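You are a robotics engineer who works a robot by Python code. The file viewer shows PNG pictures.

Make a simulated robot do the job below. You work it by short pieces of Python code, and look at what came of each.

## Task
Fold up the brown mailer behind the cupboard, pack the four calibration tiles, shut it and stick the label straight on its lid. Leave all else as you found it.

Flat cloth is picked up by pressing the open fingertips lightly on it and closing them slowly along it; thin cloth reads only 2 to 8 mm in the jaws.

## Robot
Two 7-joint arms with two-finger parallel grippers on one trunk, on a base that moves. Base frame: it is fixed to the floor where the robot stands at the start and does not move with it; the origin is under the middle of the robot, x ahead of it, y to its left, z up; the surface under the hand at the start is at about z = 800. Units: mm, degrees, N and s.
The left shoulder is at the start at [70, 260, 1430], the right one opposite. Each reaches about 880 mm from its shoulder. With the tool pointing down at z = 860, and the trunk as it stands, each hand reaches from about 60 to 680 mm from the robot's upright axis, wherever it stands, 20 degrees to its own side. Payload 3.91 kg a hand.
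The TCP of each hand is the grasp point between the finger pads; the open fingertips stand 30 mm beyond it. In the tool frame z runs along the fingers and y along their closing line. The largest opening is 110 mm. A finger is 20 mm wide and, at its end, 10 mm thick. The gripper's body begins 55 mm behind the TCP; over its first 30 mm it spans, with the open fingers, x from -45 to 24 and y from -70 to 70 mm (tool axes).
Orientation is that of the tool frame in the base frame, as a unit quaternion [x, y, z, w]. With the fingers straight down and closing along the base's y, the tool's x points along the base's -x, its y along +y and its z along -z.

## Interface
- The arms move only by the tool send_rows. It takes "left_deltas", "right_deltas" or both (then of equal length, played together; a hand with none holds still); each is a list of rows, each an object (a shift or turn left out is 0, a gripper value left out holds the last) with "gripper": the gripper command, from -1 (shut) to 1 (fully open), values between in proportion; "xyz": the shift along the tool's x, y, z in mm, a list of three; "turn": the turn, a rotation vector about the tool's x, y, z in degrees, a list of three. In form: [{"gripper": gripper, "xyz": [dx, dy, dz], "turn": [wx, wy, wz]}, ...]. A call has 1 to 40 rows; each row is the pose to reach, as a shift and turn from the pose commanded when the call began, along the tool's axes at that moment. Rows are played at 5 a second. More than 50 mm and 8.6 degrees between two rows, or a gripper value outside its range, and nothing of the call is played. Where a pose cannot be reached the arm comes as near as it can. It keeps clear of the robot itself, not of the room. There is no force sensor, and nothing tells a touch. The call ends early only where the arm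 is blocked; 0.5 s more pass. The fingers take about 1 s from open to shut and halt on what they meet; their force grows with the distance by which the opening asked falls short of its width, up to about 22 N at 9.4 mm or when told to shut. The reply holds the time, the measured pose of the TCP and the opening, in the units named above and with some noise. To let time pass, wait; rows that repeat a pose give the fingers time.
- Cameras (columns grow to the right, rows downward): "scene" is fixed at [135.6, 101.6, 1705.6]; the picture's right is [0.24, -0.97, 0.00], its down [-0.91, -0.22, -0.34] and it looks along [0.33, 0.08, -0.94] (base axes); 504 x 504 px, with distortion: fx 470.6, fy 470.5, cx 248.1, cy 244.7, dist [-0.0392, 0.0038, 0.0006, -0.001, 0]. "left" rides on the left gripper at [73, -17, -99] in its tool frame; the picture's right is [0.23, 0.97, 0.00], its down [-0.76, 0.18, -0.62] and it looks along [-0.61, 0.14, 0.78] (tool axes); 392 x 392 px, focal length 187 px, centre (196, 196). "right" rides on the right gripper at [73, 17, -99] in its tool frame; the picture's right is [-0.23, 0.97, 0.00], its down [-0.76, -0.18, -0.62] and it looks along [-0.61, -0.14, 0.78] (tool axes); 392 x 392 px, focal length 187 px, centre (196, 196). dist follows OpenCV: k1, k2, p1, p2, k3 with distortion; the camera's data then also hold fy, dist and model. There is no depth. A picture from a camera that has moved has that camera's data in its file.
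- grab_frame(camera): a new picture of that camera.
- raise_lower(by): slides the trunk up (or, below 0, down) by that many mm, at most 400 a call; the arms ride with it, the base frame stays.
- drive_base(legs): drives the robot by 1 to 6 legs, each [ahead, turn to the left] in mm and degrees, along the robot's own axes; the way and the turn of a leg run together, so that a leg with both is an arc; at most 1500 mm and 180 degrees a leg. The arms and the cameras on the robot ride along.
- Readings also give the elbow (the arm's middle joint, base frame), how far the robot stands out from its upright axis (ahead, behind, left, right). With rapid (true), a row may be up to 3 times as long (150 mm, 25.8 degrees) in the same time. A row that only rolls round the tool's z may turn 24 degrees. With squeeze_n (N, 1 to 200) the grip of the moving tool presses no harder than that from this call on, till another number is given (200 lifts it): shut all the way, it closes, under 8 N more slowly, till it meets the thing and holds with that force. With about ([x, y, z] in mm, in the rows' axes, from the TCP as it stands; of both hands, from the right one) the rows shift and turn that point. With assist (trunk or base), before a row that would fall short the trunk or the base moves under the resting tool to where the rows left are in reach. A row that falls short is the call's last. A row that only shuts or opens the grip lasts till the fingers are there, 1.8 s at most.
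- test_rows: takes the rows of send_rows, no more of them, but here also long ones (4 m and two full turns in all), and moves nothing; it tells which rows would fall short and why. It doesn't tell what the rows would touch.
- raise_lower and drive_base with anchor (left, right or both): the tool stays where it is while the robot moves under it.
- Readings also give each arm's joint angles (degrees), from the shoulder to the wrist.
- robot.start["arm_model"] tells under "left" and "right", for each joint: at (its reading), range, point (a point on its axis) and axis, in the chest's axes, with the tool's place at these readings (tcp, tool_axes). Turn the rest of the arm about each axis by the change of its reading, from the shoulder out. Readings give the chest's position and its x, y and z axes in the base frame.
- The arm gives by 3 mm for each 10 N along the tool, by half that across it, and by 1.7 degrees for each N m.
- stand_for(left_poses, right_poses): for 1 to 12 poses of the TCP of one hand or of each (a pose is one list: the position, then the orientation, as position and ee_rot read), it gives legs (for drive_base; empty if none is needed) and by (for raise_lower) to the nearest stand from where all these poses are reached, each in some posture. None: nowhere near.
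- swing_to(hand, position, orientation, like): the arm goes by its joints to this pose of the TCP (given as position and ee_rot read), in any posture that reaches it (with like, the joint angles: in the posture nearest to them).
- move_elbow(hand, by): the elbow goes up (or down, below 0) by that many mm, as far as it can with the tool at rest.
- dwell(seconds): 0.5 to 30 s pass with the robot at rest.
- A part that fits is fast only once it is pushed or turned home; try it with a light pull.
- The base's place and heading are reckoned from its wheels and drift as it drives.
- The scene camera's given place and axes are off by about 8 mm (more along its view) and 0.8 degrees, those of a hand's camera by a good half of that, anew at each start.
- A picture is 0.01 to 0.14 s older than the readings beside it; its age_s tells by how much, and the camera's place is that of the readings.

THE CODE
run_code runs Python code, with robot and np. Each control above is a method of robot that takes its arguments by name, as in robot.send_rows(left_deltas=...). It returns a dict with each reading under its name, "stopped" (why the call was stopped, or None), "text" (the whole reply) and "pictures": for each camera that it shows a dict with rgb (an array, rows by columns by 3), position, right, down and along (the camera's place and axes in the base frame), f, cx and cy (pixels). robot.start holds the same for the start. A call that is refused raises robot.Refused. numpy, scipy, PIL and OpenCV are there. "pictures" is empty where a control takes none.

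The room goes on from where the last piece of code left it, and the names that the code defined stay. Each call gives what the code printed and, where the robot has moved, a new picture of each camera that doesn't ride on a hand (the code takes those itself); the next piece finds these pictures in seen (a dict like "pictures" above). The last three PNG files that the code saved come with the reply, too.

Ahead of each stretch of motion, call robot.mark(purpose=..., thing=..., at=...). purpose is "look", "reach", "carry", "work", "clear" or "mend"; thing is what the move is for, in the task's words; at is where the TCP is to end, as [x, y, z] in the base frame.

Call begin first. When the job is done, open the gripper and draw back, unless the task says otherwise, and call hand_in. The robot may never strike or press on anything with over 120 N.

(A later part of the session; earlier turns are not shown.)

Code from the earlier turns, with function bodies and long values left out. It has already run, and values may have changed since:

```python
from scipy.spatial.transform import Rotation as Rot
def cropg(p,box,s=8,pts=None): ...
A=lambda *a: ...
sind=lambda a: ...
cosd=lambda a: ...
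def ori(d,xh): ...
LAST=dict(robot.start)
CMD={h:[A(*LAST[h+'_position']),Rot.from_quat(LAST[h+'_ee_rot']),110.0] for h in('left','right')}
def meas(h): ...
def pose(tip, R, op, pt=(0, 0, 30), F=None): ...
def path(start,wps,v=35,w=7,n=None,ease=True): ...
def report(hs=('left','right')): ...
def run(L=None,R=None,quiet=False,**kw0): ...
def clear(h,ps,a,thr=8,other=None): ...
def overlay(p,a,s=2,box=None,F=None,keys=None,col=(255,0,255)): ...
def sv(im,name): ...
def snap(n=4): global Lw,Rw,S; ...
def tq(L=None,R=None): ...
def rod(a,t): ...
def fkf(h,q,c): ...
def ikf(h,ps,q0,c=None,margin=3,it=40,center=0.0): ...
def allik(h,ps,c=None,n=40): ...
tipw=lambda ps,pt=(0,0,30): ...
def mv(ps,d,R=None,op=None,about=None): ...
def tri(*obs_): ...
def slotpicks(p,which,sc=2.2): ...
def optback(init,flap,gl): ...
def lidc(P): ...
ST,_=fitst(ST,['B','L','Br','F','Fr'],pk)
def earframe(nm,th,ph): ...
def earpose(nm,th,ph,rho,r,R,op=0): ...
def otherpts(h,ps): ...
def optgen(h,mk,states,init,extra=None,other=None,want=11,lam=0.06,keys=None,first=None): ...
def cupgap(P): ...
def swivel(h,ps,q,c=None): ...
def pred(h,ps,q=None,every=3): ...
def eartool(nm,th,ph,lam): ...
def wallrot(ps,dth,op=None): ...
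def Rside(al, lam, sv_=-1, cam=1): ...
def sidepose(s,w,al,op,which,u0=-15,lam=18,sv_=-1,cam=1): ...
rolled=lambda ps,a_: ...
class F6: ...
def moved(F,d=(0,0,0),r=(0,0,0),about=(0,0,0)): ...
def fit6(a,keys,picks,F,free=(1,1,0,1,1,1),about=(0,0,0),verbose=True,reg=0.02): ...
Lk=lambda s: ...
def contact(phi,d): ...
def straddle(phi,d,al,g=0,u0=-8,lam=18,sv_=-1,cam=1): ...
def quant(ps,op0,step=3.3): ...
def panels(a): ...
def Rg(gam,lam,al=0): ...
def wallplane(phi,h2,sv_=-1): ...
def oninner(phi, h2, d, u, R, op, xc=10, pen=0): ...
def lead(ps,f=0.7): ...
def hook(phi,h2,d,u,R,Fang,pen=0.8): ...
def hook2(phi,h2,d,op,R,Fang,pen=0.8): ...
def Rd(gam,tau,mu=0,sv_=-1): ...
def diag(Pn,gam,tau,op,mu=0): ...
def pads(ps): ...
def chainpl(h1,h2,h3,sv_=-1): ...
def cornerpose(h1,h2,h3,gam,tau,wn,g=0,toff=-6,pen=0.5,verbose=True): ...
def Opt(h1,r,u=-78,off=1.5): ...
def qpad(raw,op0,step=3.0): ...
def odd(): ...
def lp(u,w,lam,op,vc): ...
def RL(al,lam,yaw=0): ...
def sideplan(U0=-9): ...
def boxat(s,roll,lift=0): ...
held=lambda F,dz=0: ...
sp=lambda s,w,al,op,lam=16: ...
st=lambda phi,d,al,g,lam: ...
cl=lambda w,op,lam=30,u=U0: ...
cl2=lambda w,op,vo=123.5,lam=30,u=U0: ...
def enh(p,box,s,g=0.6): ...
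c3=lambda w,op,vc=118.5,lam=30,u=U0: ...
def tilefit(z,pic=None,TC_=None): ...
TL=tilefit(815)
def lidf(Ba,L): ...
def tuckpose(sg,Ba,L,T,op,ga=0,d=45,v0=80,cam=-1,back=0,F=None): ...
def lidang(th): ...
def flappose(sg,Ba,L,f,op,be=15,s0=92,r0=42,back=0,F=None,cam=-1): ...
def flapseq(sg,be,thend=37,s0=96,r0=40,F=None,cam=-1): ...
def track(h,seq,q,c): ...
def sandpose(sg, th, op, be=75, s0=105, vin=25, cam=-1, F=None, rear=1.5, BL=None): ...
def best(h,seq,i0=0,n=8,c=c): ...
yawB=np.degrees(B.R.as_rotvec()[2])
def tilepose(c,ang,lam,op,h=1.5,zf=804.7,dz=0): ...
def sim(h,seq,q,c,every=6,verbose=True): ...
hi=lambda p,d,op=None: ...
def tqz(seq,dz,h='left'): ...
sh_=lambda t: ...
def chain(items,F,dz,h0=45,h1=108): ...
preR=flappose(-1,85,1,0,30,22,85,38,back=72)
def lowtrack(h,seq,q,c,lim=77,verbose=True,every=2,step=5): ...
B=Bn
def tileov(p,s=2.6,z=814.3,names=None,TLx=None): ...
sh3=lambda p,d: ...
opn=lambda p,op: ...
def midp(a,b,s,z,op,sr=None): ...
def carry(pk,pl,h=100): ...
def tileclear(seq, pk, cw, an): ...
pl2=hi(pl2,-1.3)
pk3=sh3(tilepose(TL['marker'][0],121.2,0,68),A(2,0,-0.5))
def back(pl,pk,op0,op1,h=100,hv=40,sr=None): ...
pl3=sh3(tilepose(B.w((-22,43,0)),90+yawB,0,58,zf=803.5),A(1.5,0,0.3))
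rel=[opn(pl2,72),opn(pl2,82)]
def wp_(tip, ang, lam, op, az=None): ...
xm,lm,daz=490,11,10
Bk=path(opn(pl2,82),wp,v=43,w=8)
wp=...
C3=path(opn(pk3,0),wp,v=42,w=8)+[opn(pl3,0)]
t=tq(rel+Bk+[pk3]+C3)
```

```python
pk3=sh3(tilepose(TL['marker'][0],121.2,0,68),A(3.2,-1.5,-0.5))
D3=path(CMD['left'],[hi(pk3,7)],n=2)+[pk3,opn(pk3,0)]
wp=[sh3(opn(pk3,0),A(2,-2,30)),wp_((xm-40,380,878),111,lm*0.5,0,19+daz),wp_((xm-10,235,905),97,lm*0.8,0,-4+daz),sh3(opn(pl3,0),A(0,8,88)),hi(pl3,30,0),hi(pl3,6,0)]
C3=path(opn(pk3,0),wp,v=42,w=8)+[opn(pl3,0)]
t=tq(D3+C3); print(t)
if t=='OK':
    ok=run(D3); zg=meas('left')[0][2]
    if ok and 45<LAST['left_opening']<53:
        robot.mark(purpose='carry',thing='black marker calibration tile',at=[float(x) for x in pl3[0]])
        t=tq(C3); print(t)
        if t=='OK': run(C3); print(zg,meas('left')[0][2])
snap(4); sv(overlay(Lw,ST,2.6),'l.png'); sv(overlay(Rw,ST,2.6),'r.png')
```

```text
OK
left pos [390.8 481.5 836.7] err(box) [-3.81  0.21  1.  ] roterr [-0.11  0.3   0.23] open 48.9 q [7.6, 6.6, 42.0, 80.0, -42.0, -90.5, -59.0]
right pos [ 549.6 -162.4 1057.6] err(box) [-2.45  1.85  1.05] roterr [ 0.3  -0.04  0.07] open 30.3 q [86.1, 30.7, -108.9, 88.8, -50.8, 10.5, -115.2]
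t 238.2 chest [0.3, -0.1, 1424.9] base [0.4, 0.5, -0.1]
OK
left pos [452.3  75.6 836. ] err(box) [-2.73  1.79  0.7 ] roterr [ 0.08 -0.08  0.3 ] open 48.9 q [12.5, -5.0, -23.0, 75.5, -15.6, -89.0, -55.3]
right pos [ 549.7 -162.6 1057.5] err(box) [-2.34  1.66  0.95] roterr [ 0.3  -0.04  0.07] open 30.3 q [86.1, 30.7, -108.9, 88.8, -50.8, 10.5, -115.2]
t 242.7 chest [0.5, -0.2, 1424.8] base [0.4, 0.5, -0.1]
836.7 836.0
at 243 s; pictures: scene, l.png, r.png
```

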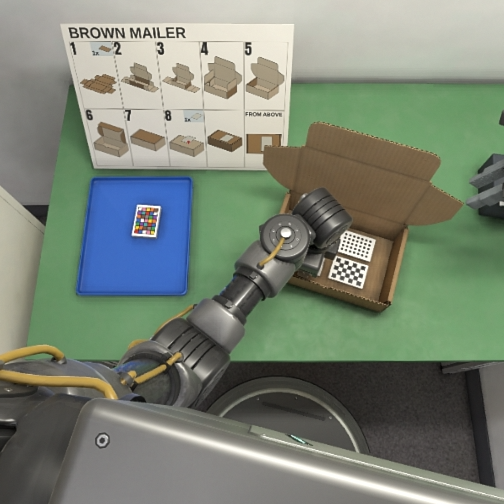

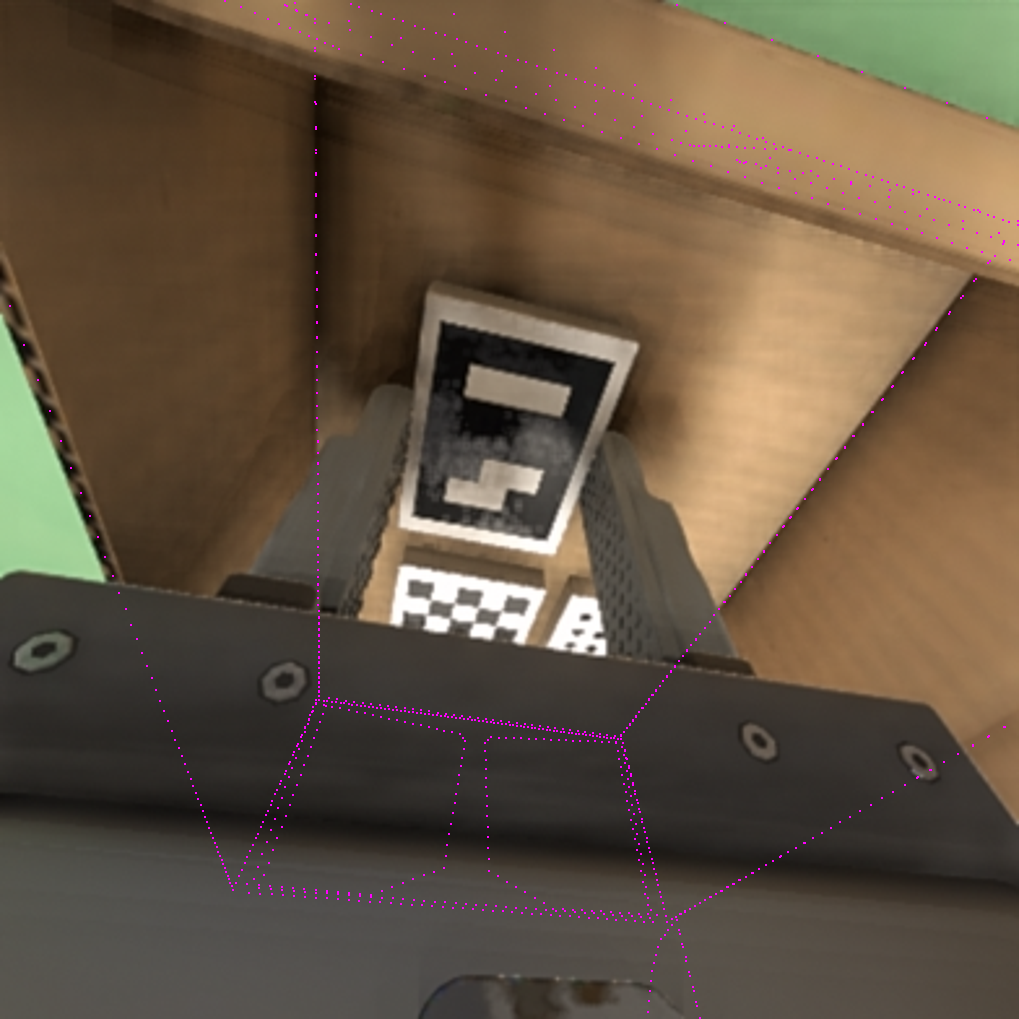

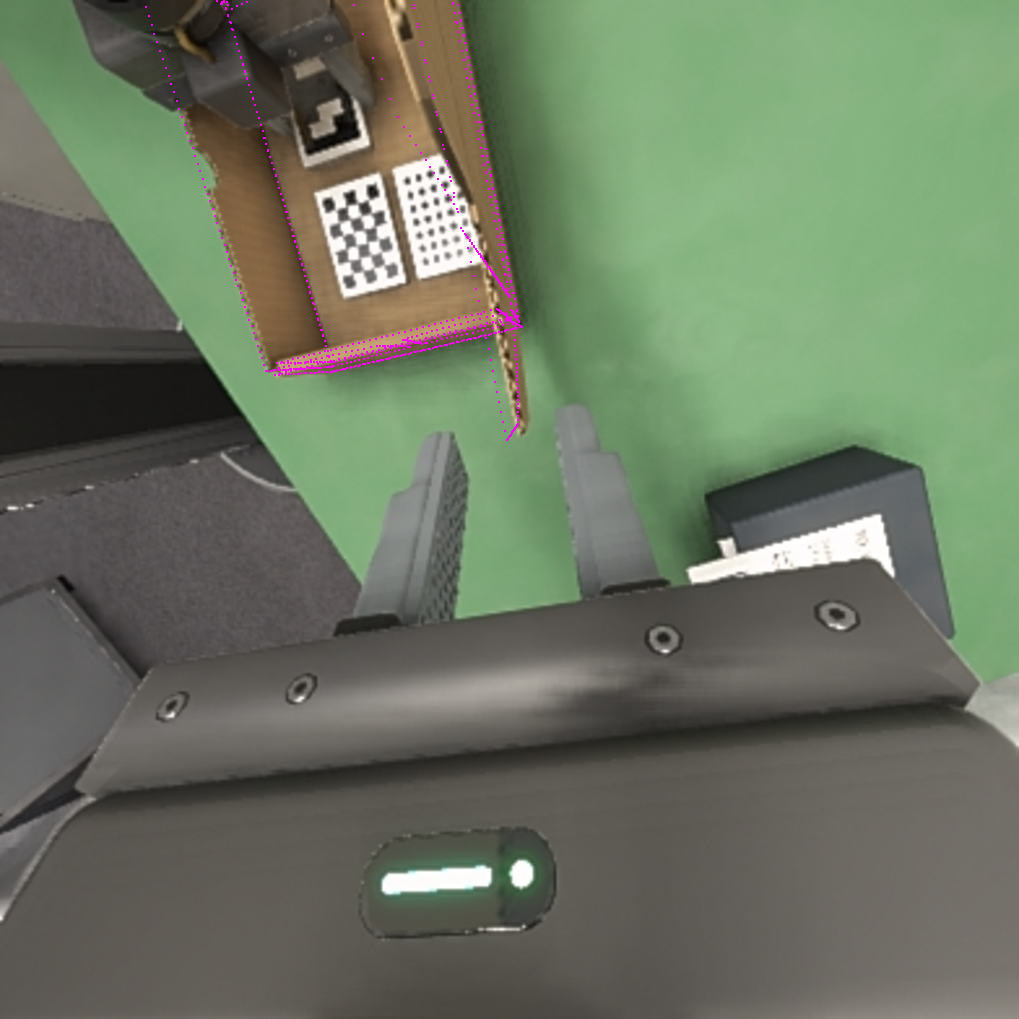

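```python
for lam4 in(-10,-7):
    pk4=sh3(tilepose(TL['colour'][0],100,lam4,88),A(3,-0.5,-0.8))
    pl4=sh3(tilepose(B.w((38,43,0)),180+yawB,lam4,80,zf=803.5),A(1.5,-1,0.2))
    wp=[hi(pl3,35,58),sh3(opn(pl3,60),A(4,6,88)),wp_((480,235,903),92,9,80,6),hi(pk4,40,88)]
    Bk=path(opn(pl3,58),wp,v=43,w=8)
    wp=[sh3(opn(pk4,0),A(2,-2,30)),wp_((485,240,905),150,10,0,5),sh3(opn(pl4,0),A(-8,8,88)),hi(pl4,30,0),hi(pl4,6,0)]
    C4=path(opn(pk4,0),wp,v=42,w=8.3)+[opn(pl4,0)]
    print(len(Bk),len(C4),tq(Bk+[pk4]+C4),tileclear(C4,pk4,TL['colour'][0],TL['colour'][1]))
    for i,p_ in enumerate(Bk+C4):
        cl_=clear('left',opn(p_,p_[2] if p_[2] else 82),ST,10,preR)
        if cl_: print(i,cl_)
    if tq(Bk+[pk4]+C4)=='OK': break
```

```text
14 17 OK [226, 220, 207, 187, 161, 130, 96, 64, 34, 22, 23, 25, 28, 20, 15, 13, 13]
29 ['f+/base 9', 'f-/base 9']
30 ['f+/table 4', 'f+/base 3', 'f-/table 4', 'f-/base 3', 'body/Il 10']
at 243 s; pictures: scene
```

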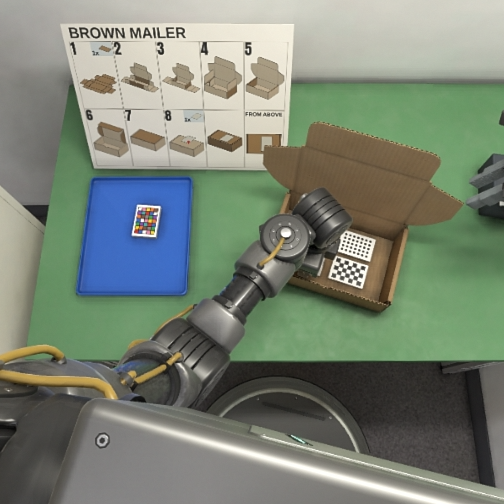

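```python
robot.mark(purpose='reach',thing='colour calibration tile',at=[float(x) for x in pk4[0]])
run([opn(pl3,59)]+Bk); print(LAST['left_elbow'])
snap(4); sv(tileov(Lw),'l.png')
sv(cropg(S,(265,190,415,315),7),'s.png')
```

```text
left pos [453.9 418.1 878.9] err(box) [-3.72  1.59  2.22] roterr [-0.13  0.2  -0.09] open 88.1 q [16.4, -1.5, 42.0, 83.1, -19.1, -100.3, -101.1]
right pos [ 549.6 -162.7 1057.6] err(box) [-2.43  1.55  1.05] roterr [ 0.3  -0.04  0.07] open 30.3 q [86.1, 30.7, -108.9, 88.8, -50.8, 10.5, -115.2]
t 246.5 chest [0.4, -0.6, 1423.9] base [0.4, 0.5, -0.1]
[199.2, 270.0, 1068.3]
at 247 s; pictures: scene, l.png, s.png
```

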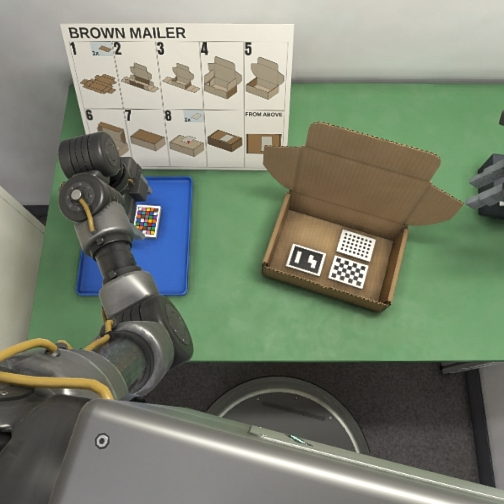

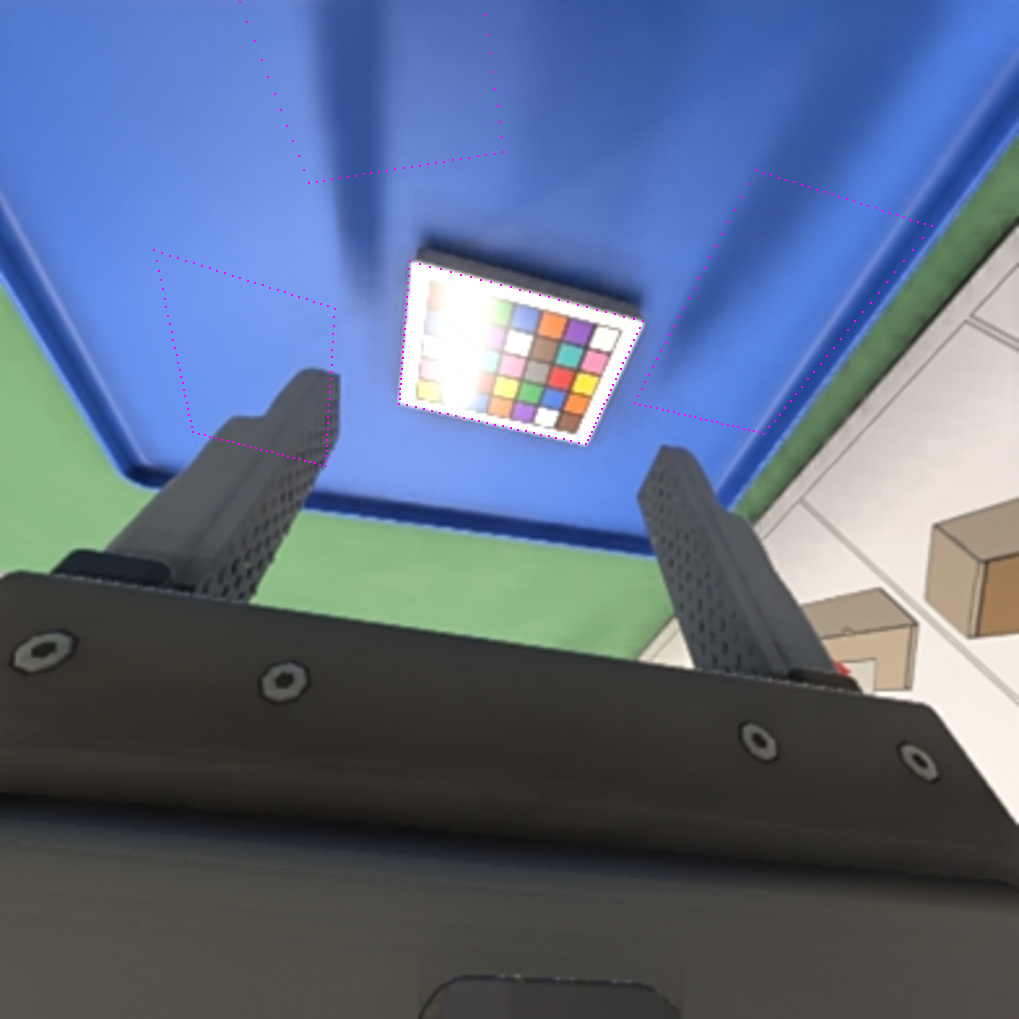

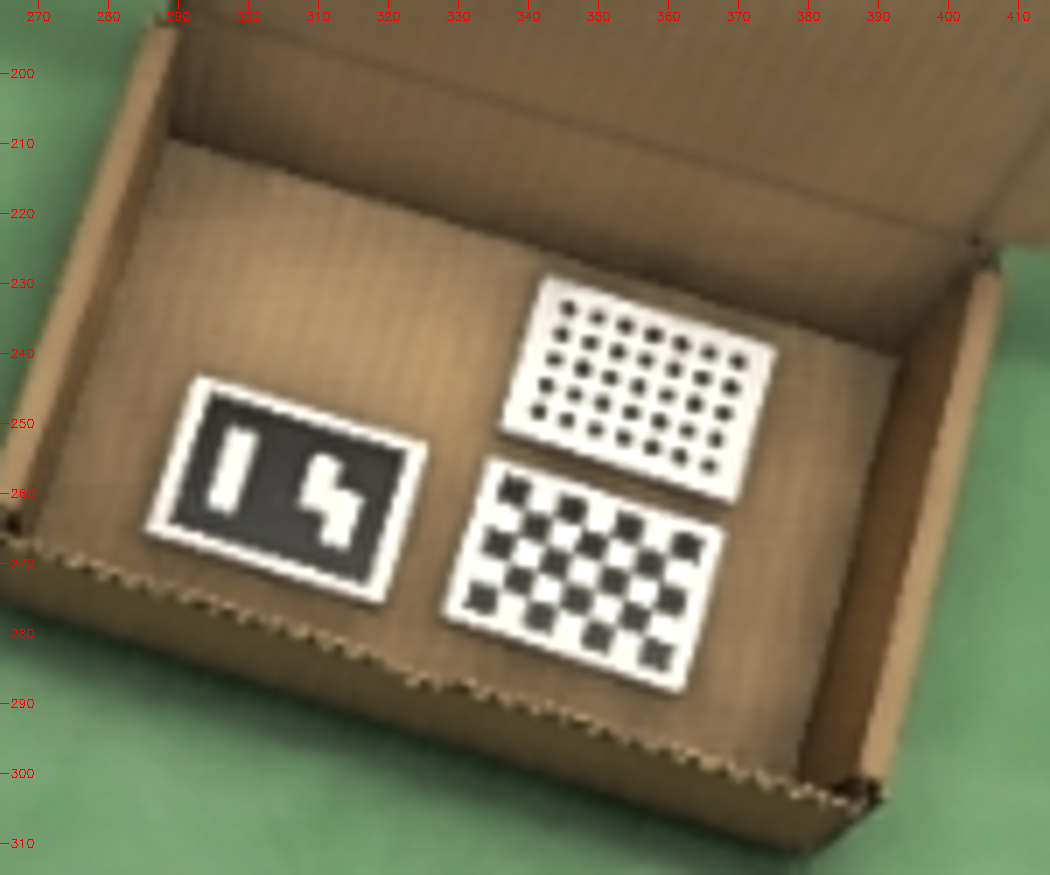

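```python
pk4=sh3(tilepose(TL['colour'][0],100,lam4,88),A(3,-1,-1.2))
pl4=sh3(tilepose(B.w((37,47,0)),180+yawB,lam4,80,zf=803.5),A(1.5,-1.5,-0.2))
wp=[sh3(opn(pk4,0),A(2,-2,30)),wp_((485,240,905),150,10,0,5),sh3(opn(pl4,0),A(-8,8,88)),hi(pl4,30,0),hi(pl4,6,0)]
C4=path(opn(pk4,0),wp,v=42,w=8.3)+[opn(pl4,0)]
D4=path(CMD['left'],[hi(pk4,7)],n=2)+[pk4,opn(pk4,0)]
t=tq(D4+C4); print(t)
if t=='OK':
    ok=run(D4); zg=meas('left')[0][2]
    if ok and 65<LAST['left_opening']<73:
        robot.mark(purpose='carry',thing='colour calibration tile',at=[float(x) for x in pl4[0]])
        t=tq(C4); print(t)
        if t=='OK': run(C4); print(zg,meas('left')[0][2])
snap(4); sv(overlay(Lw,ST,2.6),'l.png'); sv(overlay(Rw,ST,2.6),'r.png')
```

```text
OK
left pos [454.3 417.2 838. ] err(box) [-3.29  1.22  1.72] roterr [0.02 0.23 0.  ] open 69.0 q [15.4, 0.5, 40.0, 75.2, -18.8, -92.5, -99.8]
right pos [ 549.5 -162.4 1057.6] err(box) [-2.55  1.85  1.05] roterr [ 0.3  -0.04  0.07] open 30.3 q [86.1, 30.7, -108.9, 88.8, -50.8, 10.5, -115.2]
t 248.5 chest [0.3, -0.2, 1423.9] base [0.4, 0.5, -0.1]
OK
left pos [507.9  71.8 837.5] err(box) [-2.31  0.03  1.42] roterr [ 0.07  0.12 -0.15] open 69.0 q [15.5, -7.0, -27.0, 70.1, 14.2, -77.7, 9.0]
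right pos [ 549.4 -162.4 1057.8] err(box) [-2.65  1.84  1.25] roterr [ 0.23 -0.28  0.02] open 30.3 q [86.2, 30.7, -108.9, 88.8, -50.8, 10.5, -115.2]
t 252.3 chest [0.0, -0.2, 1423.5] base [0.4, 0.5, -0.1]
838.0 837.5
at 252 s; pictures: scene, l.png, r.png
```

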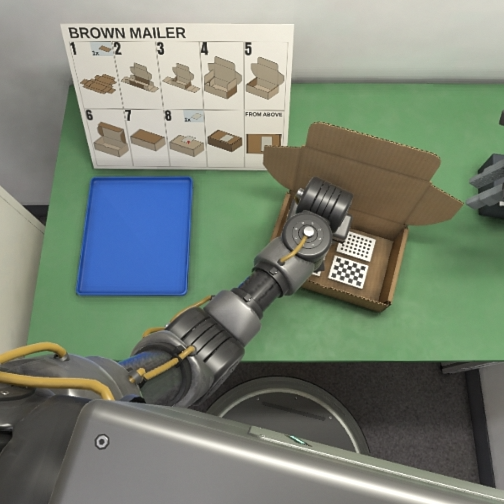

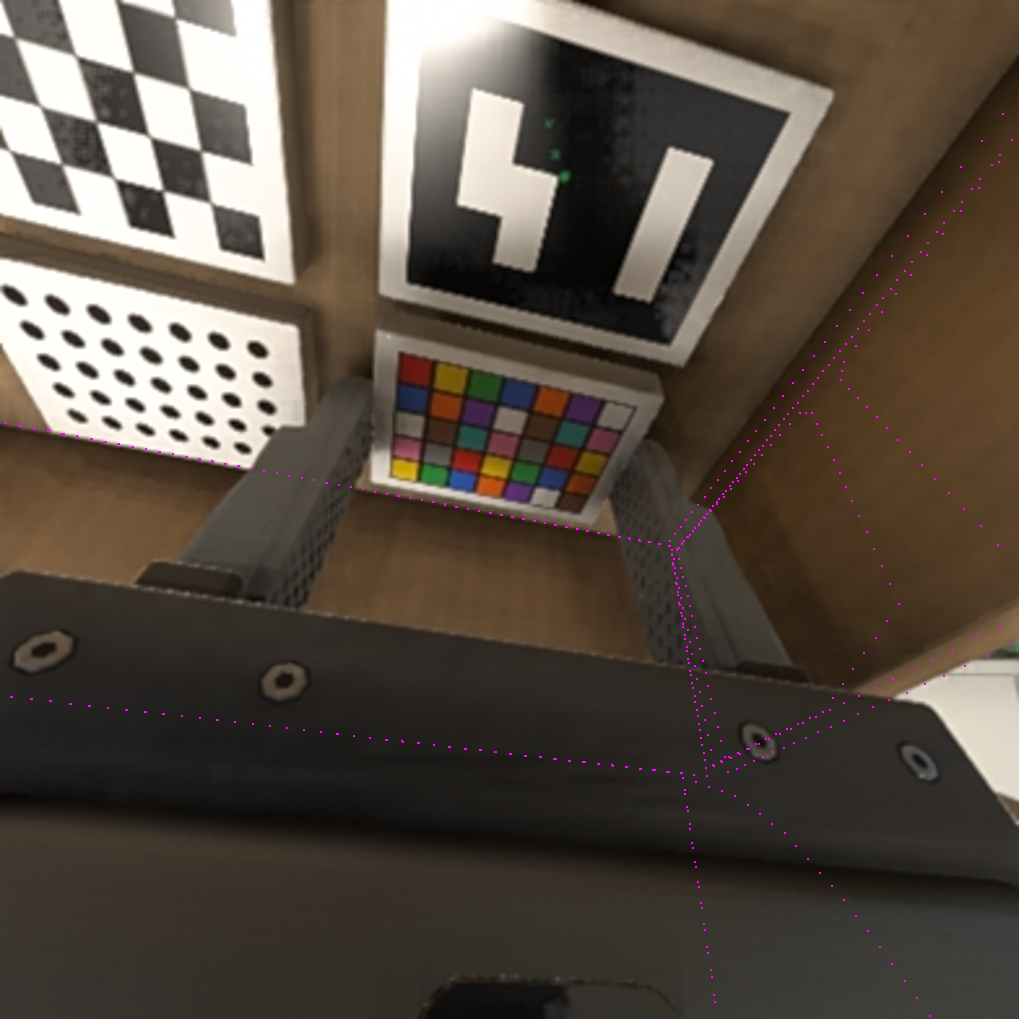

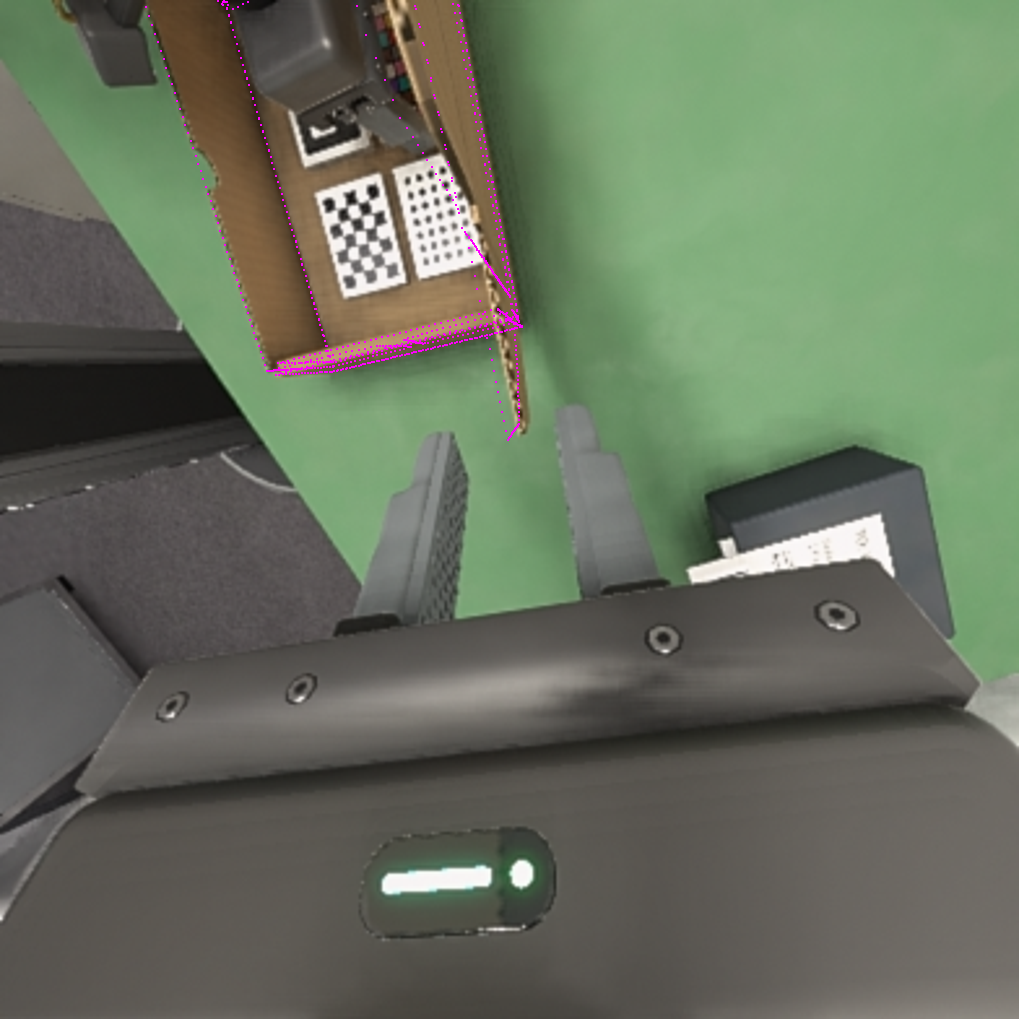

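```python
c=A(*LAST['chest position'])
for cam in(1,-1):
  for be in(12,22,32):
    seq=[flappose(1,85,1,f,0,be,85,38,cam=cam) for f in np.linspace(0,104,12)]
    for qs in ([83,20,-119,64,-46,24,47 if cam>0 else -133],[70,20,-90,64,-70,5,47 if cam>0 else -133],[92,15,-140,64,-20,30,47 if cam>0 else -133]):
        e,m,Q=track('left',seq,A(*qs),c); print(cam,be,round(e,1),m.round(),Q[0].round(),Q[-1].round(),round(cupgap(fkf('left',Q[5],c)[2][3])-65))
```

```text
1 12 0.0 [86. 38. 27. 54.  8. 92.  3.] [  84.   19. -120.   71.  -51.   15.   52.] [ 74.  15. -98.  86. -76. -23. 169.] 217
1 12 0.0 [96. 39. 53. 56.  3. 88.  5.] [ 74.  21. -94.  65. -70.   2.  39.] [ 70.  16. -91.  85. -81. -26. 167.] 206
1 12 0.0 [79. 37.  9. 52.  8. 92.  3.] [  91.   14. -138.   74.  -34.   22.   63.] [ 74.  15. -98.  86. -76. -23. 169.] 235
1 22 7.1 [88. 41. 30. 45.  3. 75.  3.] [  82.   24. -117.   70.  -46.   21.   48.] [ 66.  18. -89.  92. -81. -40. 169.] 168
1 22 7.1 [99. 41. 56. 47.  3. 74.  3.] [ 71.  25. -91.  65. -66.   9.  34.] [ 66.  18. -89.  92. -81. -40. 169.] 158
1 22 7.1 [81. 41. 11. 44.  3. 75.  3.] [  89.   20. -136.   74.  -28.   26.   60.] [ 66.  18. -89.  92. -81. -40. 169.] 187
1 32 12.5 [91. 42. 33. 39.  3. 59.  3.] [  79.   28. -114.   68.  -40.   28.   44.] [ 60.  19. -85.  97. -81. -56. 169.] 124
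1 32 12.5 [102.  42.  59.  40.   3.  58.   3.] [ 68.  28. -88.  62. -62.  17.  29.] [ 60.  19. -85.  97. -81. -56. 169.] 116
1 32 12.5 [85. 42. 14. 38.  3. 59.  3.] [  85.   25. -133.   71.  -21.   32.   57.] [ 60.  19. -85.  97. -81. -56. 169.] 143
-1 12 0.0 [85. 38. 27. 54. 11. 94. 44.] [  85.   19. -120.   71.  -51.   16. -128.] [  76.   15. -102.   87.  -73.  -21.  -10.] 217
-1 12 0.0 [96. 39. 52. 56.  4. 88. 31.] [  74.   21.  -95.   65.  -70.    3. -141.] [ 71.  16. -92.  85. -80. -26. -13.] 206
-1 12 0.0 [79. 36.  9. 52. 18. 93. 55.] [  91.   14. -138.   74.  -34.   22. -117.] [  81.   13. -111.   88.  -66.  -16.   -6.] 236
-1 22 0.0 [88. 39. 30. 45.  9. 80. 40.] [  82.   24. -117.   71.  -45.   21. -132.] [  74.   16. -101.   94.  -75.  -35.   -3.] 168
-1 22 0.0 [99. 39. 53. 47.  4. 74. 26.] [  71.   25.  -91.   65.  -65.    9. -146.] [ 69.  16. -94.  93. -80. -38.  -6.] 158
-1 22 0.0 [81. 37. 11. 44. 16. 85. 52.] [  89.   20. -136.   74.  -28.   26. -120.] [  79.   14. -111.   95.  -68.  -30.    0.] 188
-1 32 0.0 [91. 38. 32. 39.  4. 64. 36.] [  79.   28. -115.   68.  -40.   28. -136.] [ 69.  15. -99.  98. -80. -50.   2.] 124
-1 32 0.0 [99. 38. 44. 40.  4. 58. 21.] [  68.   28.  -88.   62.  -62.   18. -151.] [  71.   15. -103.   98.  -78.  -48.    4.] 116
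-1 32 0.0 [85. 36. 14. 38.  9. 68. 49.] [  85.   25. -133.   71.  -21.   32. -123.] [  75.   13. -108.   99.  -75.  -46.    6.] 143
at 252 s; pictures: none, as the robot has not moved
```

```python
q0=A(*LAST['left_joint angles'])
BE=14
preL=flappose(1,85,1,0,30,BE,85,38,back=72,cam=1)
q2,e=ikf('left',preL,[88,20,-125,75,-45,15,55],c); print(q2.round(),e,B.b(tipw(preL,(0,0,30))))
for tip,lam,an in(((15,55,105),-14,175),((-10,80,130),-22,170),((-20,130,150),-25,160)):
    mid=tilepose(B.w(tip),an,lam,60,zf=803.5+tip[2]); q1,e=ikf('left',mid,q0,c); print(tip,q1.round(),round(e,1))
    for s in np.linspace(0,1,9):
        p,R,pts,_=fkf('left',q1+(q2-q1)*s,c); ps=[p,Rot.from_matrix(R),50]
        print('   ',B.b(tipw(ps,(0,0,30))).round(),R[:,2].round(2),R[:,0].round(2),round(cupgap(pts[3])-65),clear('left',ps,ST,20,CMD['right']))
```

```text
[  94.   23. -124.   78.  -50.   21.   56.] 0.033851585021404326 [ 93.88 165.42 228.4 ]
(15, 55, 105) [ 14.   1. -37.  96.  20. -95.  12.] 0.0
    [ 17.  55. 109.] [ 0.24 -0.02 -0.97] [-0.97  0.08 -0.24] 301 []
    [106.   6. 170.] [ 0.56 -0.08 -0.82] [-0.77  0.32 -0.55] 302 ['f+/L -4', 'f+/T 0', 'f-/L -5', 'f-/T 15', 'k+/L -7', 'k+/T -1', 'k-/L 1', 'k-/T 14', 'body/T 3', 'prot/T -0', 'body2/T 14']
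    [154. -55. 226.] [ 0.73 -0.26 -0.64] [-0.46  0.51 -0.73] 300 ['f+/T 2', 'f-/L 17', 'f-/T -2', 'k+/T 2', 'k-/L 14', 'k-/T -7', 'body/T -14', 'prot/T 1', 'body2/T 13']
    [ 165. -110.  256.] [ 0.72 -0.46 -0.52] [-0.14  0.63 -0.76] 296 ['f-/T -5', 'k-/T -8', 'body/T -7', 'body2/T 9']
    [ 153. -135.  254.] [ 0.59 -0.62 -0.52] [ 0.11  0.69 -0.71] 289 ['f-/T -1', 'f-/other 16', 'k-/T -1', 'body/T -8', 'body2/T 3', 'cam/L 20', 'cam/T 6']
    [ 135. -115.  229.] [ 0.41 -0.67 -0.62] [ 0.25  0.74 -0.62] 279 ['f-/L 2', 'f-/T -4', 'f-/Lr 8', 'k-/L -0', 'k-/T -3', 'k-/Lr 12', 'body/T -14', 'prot/T 6', 'body2/T -5', 'cam/L 9', 'cam/T -6']
    [121. -50. 204.] [ 0.23 -0.59 -0.78] [ 0.29  0.8  -0.52] 266 ['f-/L -5', 'f-/T 3', 'k-/L 0', 'k-/T 3', 'body/T -15', 'prot/T -6', 'body2/T -11', 'cam/L 10', 'cam/T -13', 'cam/Ll 20', 'wrist/T 17']
    [109.  51. 200.] [ 0.07 -0.42 -0.91] [ 0.23  0.89 -0.39] 249 ['f-/L 5', 'f-/T 8', 'k-/L 8', 'k-/T 8', 'body/T -14', 'prot/T -5', 'body2/T 14']
    [ 94. 165. 228.] [-0.09 -0.24 -0.97] [ 0.06  0.97 -0.24] 229 []
(-10, 80, 130) [  8.   8. -37. 110.  19. -93.  10.] 0.2
    [ -7.  80. 135.] [ 0.37 -0.07 -0.93] [-0.91  0.16 -0.37] 250 []
    [ 72.  16. 189.] [ 0.62 -0.17 -0.77] [-0.68  0.37 -0.63] 257 ['f+/L 1', 'f+/T 16', 'f-/L 19', 'k+/L 17', 'k+/T 17']
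    [111. -54. 235.] [ 0.72 -0.35 -0.6 ] [-0.38  0.52 -0.76] 262 ['f+/T -4', 'f-/L -2', 'f-/T -4', 'k+/T -7', 'k-/T 11', 'body/T 15']
    [ 117. -112.  255.] [ 0.67 -0.55 -0.5 ] [-0.08  0.62 -0.78] 265 ['f+/T -5', 'f-/L 19', 'f-/T 10', 'k+/T -5', 'k-/T 15', 'body/T 7']
    [ 105. -136.  245.] [ 0.52 -0.68 -0.52] [ 0.15  0.66 -0.73] 265 ['f+/T -4', 'f-/Lr 19', 'f-/other 12', 'k+/T -7', 'body/T -0', 'body2/T 12']
    [  93. -116.  218.] [ 0.33 -0.7  -0.63] [ 0.28  0.71 -0.65] 261 ['f+/T -4', 'f-/L 17', 'f-/Lr 17', 'k+/T -6', 'body/T -15', 'body2/T -5', 'cam/L 19', 'cam/T 19']
    [ 90. -49. 193.] [ 0.17 -0.6  -0.78] [ 0.3   0.79 -0.54] 254 ['f+/L 14', 'f+/T 2', 'k+/L 14', 'k+/T 1', 'body/T -15', 'prot/T 8', 'body2/T -14', 'cam/L 7', 'cam/T 3', 'cam/Ll 16', 'wrist/T 12']
    [ 93.  52. 193.] [ 0.03 -0.42 -0.91] [ 0.23  0.88 -0.4 ] 243 ['f+/T 16', 'f-/L 20', 'k+/T 16', 'body/T -13', 'prot/T -7', 'body2/T 9']
    [ 94. 165. 228.] [-0.09 -0.24 -0.97] [ 0.06  0.97 -0.24] 229 []
(-20, 130, 150) [ -1.  -3. -12. 118.   9. -93. -18.] 0.0
    [-17. 129. 156.] [ 0.4  -0.14 -0.91] [-0.85  0.31 -0.42] 293 []
    [ 83.  43. 236.] [ 0.66 -0.24 -0.71] [-0.57  0.47 -0.68] 297 ['f+/L 11', 'f+/T -3', 'f-/L 20', 'f-/T 14', 'k+/T 8']
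    [125. -57. 307.] [ 0.75 -0.43 -0.5 ] [-0.21  0.56 -0.8 ] 300 ['f-/T 0', 'k-/T 14']
    [ 119. -145.  339.] [ 0.67 -0.65 -0.37] [ 0.12  0.58 -0.8 ] 299 ['f+/other -0', 'f-/other 16', 'k+/other 5', 'k-/other 23']
    [  91. -192.  323.] [ 0.48 -0.79 -0.38] [ 0.35  0.57 -0.74] 294 ['f+/other -5', 'f-/other -3', 'k+/other -4', 'k-/other 7', 'body/other 22']
    [  69. -178.  272.] [ 0.27 -0.8  -0.53] [ 0.45  0.59 -0.67] 285 ['f+/other 7', 'f-/other 14', 'k+/other 22', 'body/other 9']
    [  68. -102.  221.] [ 0.11 -0.68 -0.73] [ 0.44  0.69 -0.57] 271 ['f+/L 3', 'f+/T -5', 'f+/Lr 13', 'k+/T -5', 'body/T -6', 'body2/T 5', 'cam/T 6']
    [ 82.  21. 201.] [ 0.   -0.46 -0.89] [ 0.31  0.84 -0.43] 253 ['f+/L 11', 'f+/T 5', 'k+/L 15', 'k+/T 5', 'body/T -15', 'prot/T 2', 'body2/T 2', 'cam/T 16']
    [ 94. 165. 228.] [-0.09 -0.24 -0.97] [ 0.06  0.97 -0.24] 229 []
at 252 s; pictures: none, as the robot has not moved
```

```python
def nullpath(h,ps,q,c,up=True,nmax=90):
    out=[q]; prev=None
    for k in range(nmax):
        p,R,pts,axs=fkf(h,q,c); J=np.vstack([np.cross(axs,p-pts).T,axs.T*200]); nv=np.linalg.svd(J)[2][-1]; nv=nv/np.abs(nv).max()
        if prev is None:
            if fkf(h,q+nv,c)[2][3][1]<pts[3][1]: nv=-nv
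        elif nv@prev<0: nv=-nv
        prev=nv; q2_,e=ikf(h,ps,q+3*nv,c,margin=-20)
        q=q2_; out.append(q)
        if fkf(h,q,c)[2][3][2]>1290: break
    return np.array(out)
for tip,lam,an in(((10,95,112),-32,175),((15,120,112),-32,165),((25,150,112),-30,160),((20,130,112),-36,175)):
    M=tilepose(B.w(tip),an,lam,60,zf=803.5+tip[2]-6); s_=path(CMD['left'],[hi(pl4,40,78),sh3(opn(pl4,70),A(-8,6,88)),M])
    r=sim('left',s_,q0,c,verbose=False); Q=nullpath('left',M,r[3],c)
    print(tip,tq(s_),r[3].round(),'min',Q.min(0).round(),'max',Q.max(0).round(),'end',Q[-1].round(),[round(min(cupgap(fkf('left',q,c)[2][3])-65 for q in Q))], fkf('left',Q[0],c)[2][3].round(),fkf('left',Q[-1],c)[2][3].round(),clear('left',M,ST,15))
```

```text
(10, 95, 112) OK [  9.  14. -45. 106.  23. -78.  19.] min [   9.   14. -121.  104.  -56.  -78.   19.] max [ 72.  27. -45. 107.  23. -57. 163.] end [  72.   17. -121.  105.  -49.  -57.  163.] [172] [ 149.  332. 1060.] [ 416.  348. 1295.] []
(15, 120, 112) OK [ -2.  -2. -14. 108.   4. -74.  -6.] min [  -2.   -2. -121.  106.  -44.  -75.   -6.] max [ 71.  34. -14. 108.   4. -53. 134.] end [  71.   27. -121.  107.  -30.  -53.  134.] [133] [  89.  241. 1045.] [ 395.  409. 1297.] []
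(25, 150, 112) OK [  1. -13.   5. 106.  -6. -78. -23.] min [   1.  -13. -117.  103.  -57.  -78.  -23.] max [ 70.  38.   6. 106.  -6. -45. 121.] end [  70.   34. -117.  105.  -28.  -45.  121.] [113] [ 105.  180. 1054.] [ 374.  448. 1297.] []
(20, 130, 112) OK [  4.  13. -35. 107.  19. -71.  14.] min [   4.   13. -124.  106.  -35.  -72.   14.] max [ 72.  34. -35. 108.  19. -60. 150.] end [  72.   24. -124.  106.  -34.  -60.  150.] [129] [ 119.  328. 1053.] [ 403.  390. 1296.] []
at 252 s; pictures: scene
```

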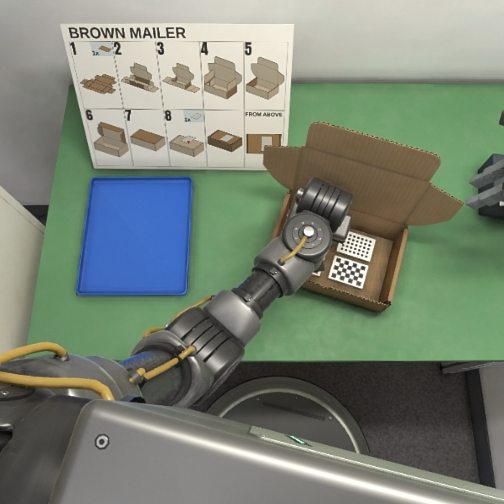

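```python
M=tilepose(B.w((15,112,112)),168,-29,45,zf=803.5+106)
s_=[opn(hi(pl4,-0.6),78)]+path(opn(pl4,78),[hi(pl4,40,78),sh3(opn(pl4,66),A(-8,12,86)),M],v=42)
r=sim('left',s_,q0,c,verbose=False); Q=nullpath('left',M,r[3],c); print(Q.min(0).round(),Q.max(0).round(),tq(s_),[clear('left',p_,ST,10) for p_ in s_[1:]])
robot.mark(purpose='reach',thing='left flap of the lid',at=[float(x) for x in preL[0]])
if run(s_):
    r=robot.move_elbow(hand='left',by=215); LAST.update(r); print(r['stopped']); report(('left',)); print(LAST['left_elbow'])
snap(4); sv(overlay(Lw,ST,2.6),'l.png'); sv(overlay(Rw,ST,2.6),'r.png')
```

```text
[   2.    3. -118.  104.  -58.  -79.   -0.] [ 71.  30. -22. 107.  11. -51. 145.] OK [[], [], [], [], [], []]
left pos [483.6 141.4 943.7] err(box) [-1.83 -0.31  1.61] roterr [ 0.24 -0.    0.09] open 45.1 q [1.6, 3.1, -22.8, 107.3, 11.2, -78.9, -0.1]
right pos [ 549.4 -162.6 1057.7] err(box) [-2.64  1.64  1.15] roterr [ 0.22 -0.12  0.05] open 30.3 q [86.2, 30.7, -108.9, 88.8, -50.8, 10.5, -115.2]
t 254.5 chest [0.2, -0.3, 1423.4] base [0.4, 0.5, -0.1]
None
left pos [483.8 142.7 944.9] err(box) [-1.73  1.    2.81] roterr [ 0.32 -0.    0.22] open 45.1 q [40.3, 29.8, -69.9, 104.4, -57.1, -62.6, 116.8]
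t 257.1 chest [0.9, -0.4, 1423.7] base [0.4, 0.5, -0.1]
[299.5, 424.2, 1169.1]
at 257 s; pictures: scene, l.png, r.png
```

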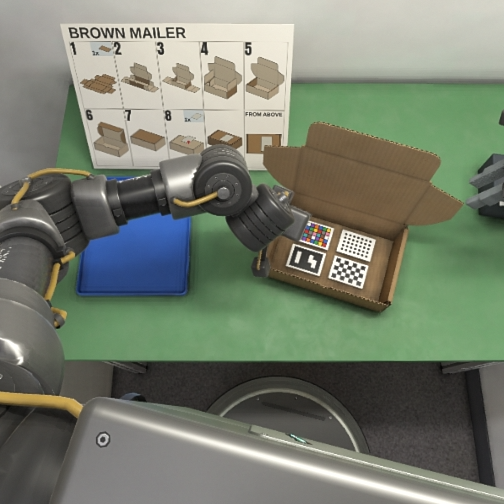

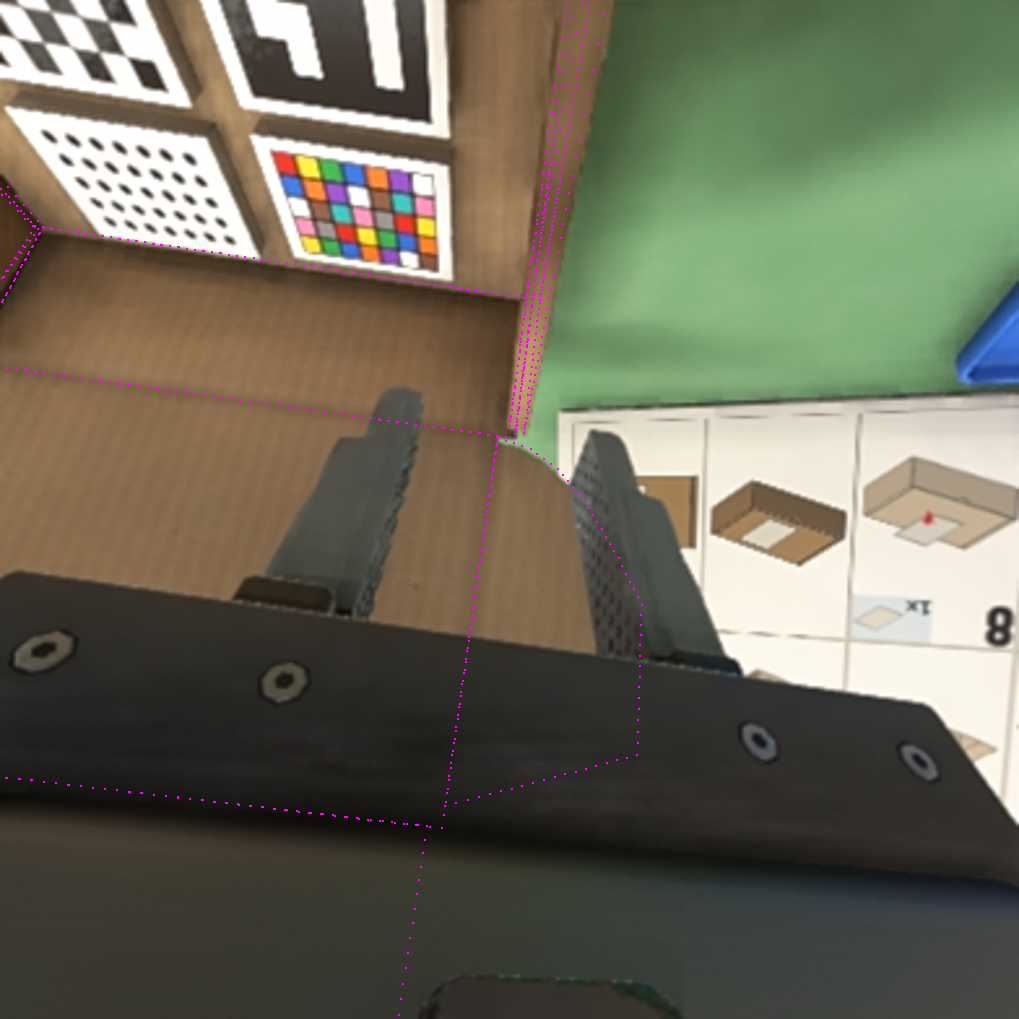

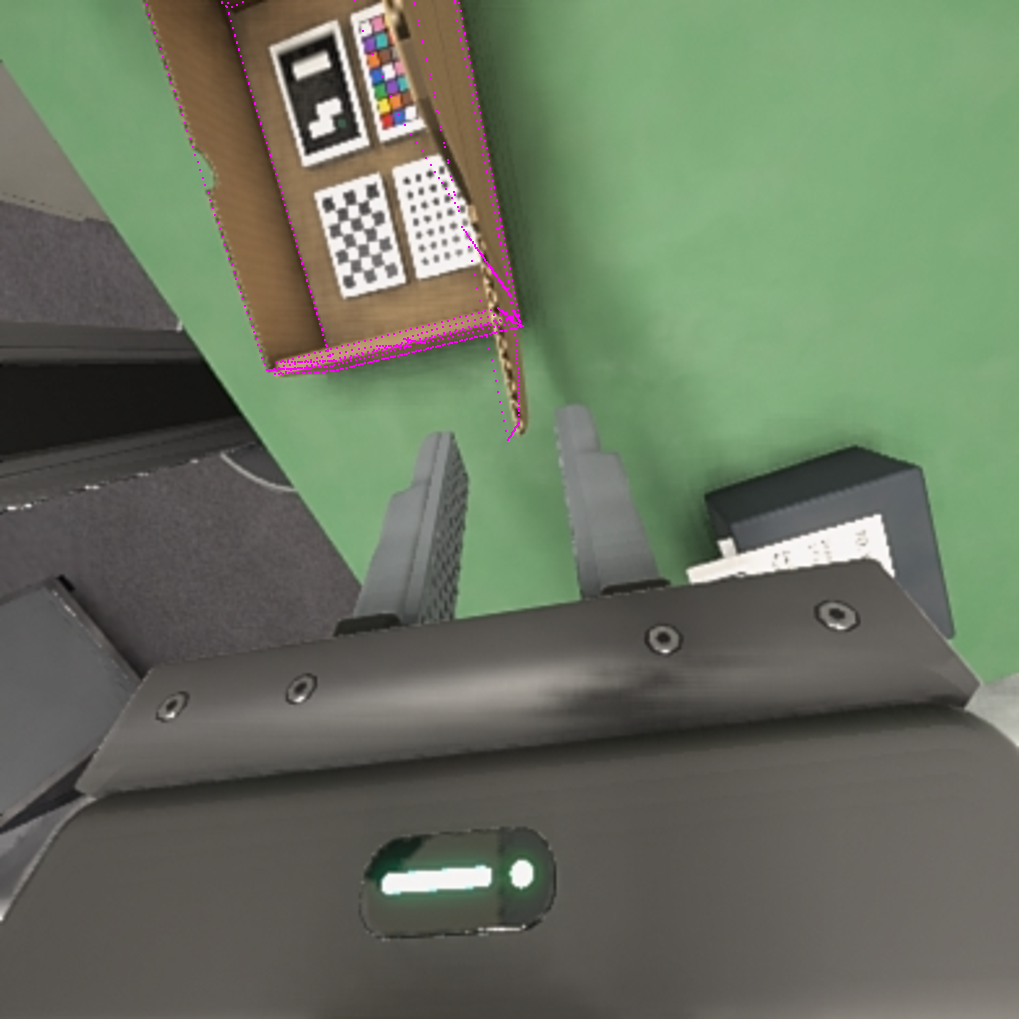

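```python
preL=flappose(1,85,0.5,0,30,BE,85,38,back=64,cam=1)
a0=CMD['left']; Rm=a0[1]*Rot.from_rotvec((a0[1].inv()*preL[1]).as_rotvec()*0.6)
w2=pose((38,160,205),B.R.inv()*Rm,32)
Lp=path(a0,[w2,preL],v=40,w=8.2)
fold=[flappose(1,85,0.5,f,0,BE,85,38,cam=1) for f in np.linspace(0,102,14)]
print(len(Lp),tq(Lp+fold))
for i,p_ in enumerate(Lp): print(i,B.b(tipw(p_,(0,0,30))).round(),clear('left',p_,ST,15))
pred('left',Lp+fold,every=4)
for f,p_ in zip(np.linspace(0,102,14)[[0,6,10,13]],[fold[i] for i in(0,6,10,13)]):
    a=dict(ST); a.update(Ll=f,Lr=f,B=85,L=0.5); pr=flappose(-1,85,0.5,f,3,22,85,38)
    print(round(f),[x for x in clear('left',opn(p_,3),a,14,pr) if 'Ll' not in x],[x for x in clear('right',pr,a,14) if 'Lr' not in x])
```

```text
13 OK
0 [ 18. 118. 124.] []
1 [ 18. 126. 138.] []
2 [ 19. 134. 152.] []
3 [ 21. 143. 167.] []
4 [ 25. 150. 181.] []
5 [ 29. 156. 192.] []
6 [ 35. 159. 201.] []
7 [ 41. 160. 207.] []
8 [ 50. 161. 212.] []
9 [ 61. 162. 216.] []
10 [ 73. 163. 219.] []
11 [ 85. 163. 220.] []
12 [ 95. 163. 221.] []
   0 [ 42.  31. -69. 106. -60. -59. 115.] [ 304.  431. 1179.] 0.0
   4 [ 53.  38. -68. 108. -71. -36. 100.] [ 329.  470. 1241.] 0.0
   8 [ 65.  35. -74.  94. -76. -13.  69.] [ 370.  455. 1295.] 0.0
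   12 [ 76.  25. -86.  68. -79.   3.  38.] [ 418.  389. 1342.] 0.0
   16 [ 68.  26. -84.  77. -71.  -9.  65.] [ 399.  400. 1294.] 0.0
   20 [ 66.  27. -83.  87. -73. -22. 105.] [ 393.  401. 1282.] 0.0
   24 [ 67.  21. -85.  89. -80. -30. 145.] [ 406.  365. 1281.] 0.0
   26 [ 70.  16. -91.  87. -81. -28. 166.] [ 419.  337. 1295.] 0.0
  min cupboard gap 118 max err 0.0
0 [] ['cam/T 13']
47 [] ['cam/T 13']
78 [] ['cam/T 12']
102 ['prot/T 10'] ['cam/T 11']
at 257 s; pictures: scene
```

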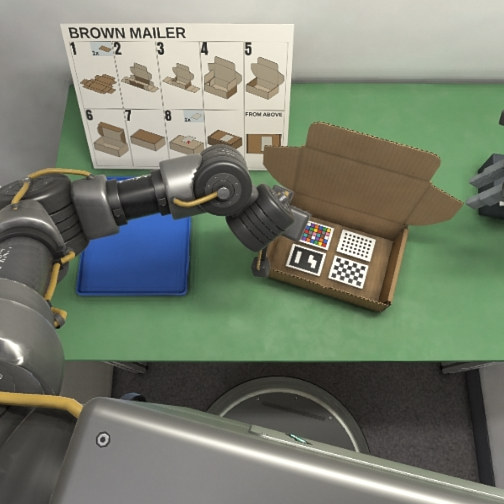

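```python
run(Lp); print(LAST['left_elbow'])
snap(6); a=dict(ST); a.update(B=85,L=0.5)
sv(overlay(Lw,a,2.6),'l.png'); sv(overlay(Rw,a,5,(120,0,300,200)),'r.png'); sv(overlay(S,a,4.5,(250,100,480,330)),'s.png')
```

```text
left pos [ 579.6  191.2 1055. ] err(box) [-2.69 -0.23  1.92] roterr [-0.26  0.23  0.02] open 30.2 q [81.4, 25.0, -97.5, 71.7, -70.9, 9.8, 42.9]
right pos [ 550.6 -163.1 1058.3] err(box) [-1.4   1.24  1.75] roterr [ 0.21 -0.11 -0.02] open 30.3 q [86.4, 30.5, -109.9, 88.7, -49.8, 10.7, -115.0]
t 260.1 chest [0.9, 0.5, 1425.4] base [0.4, 0.5, -0.1]
[420.6, 394.9, 1368.7]
at 260 s; pictures: scene, l.png, r.png, s.png
```

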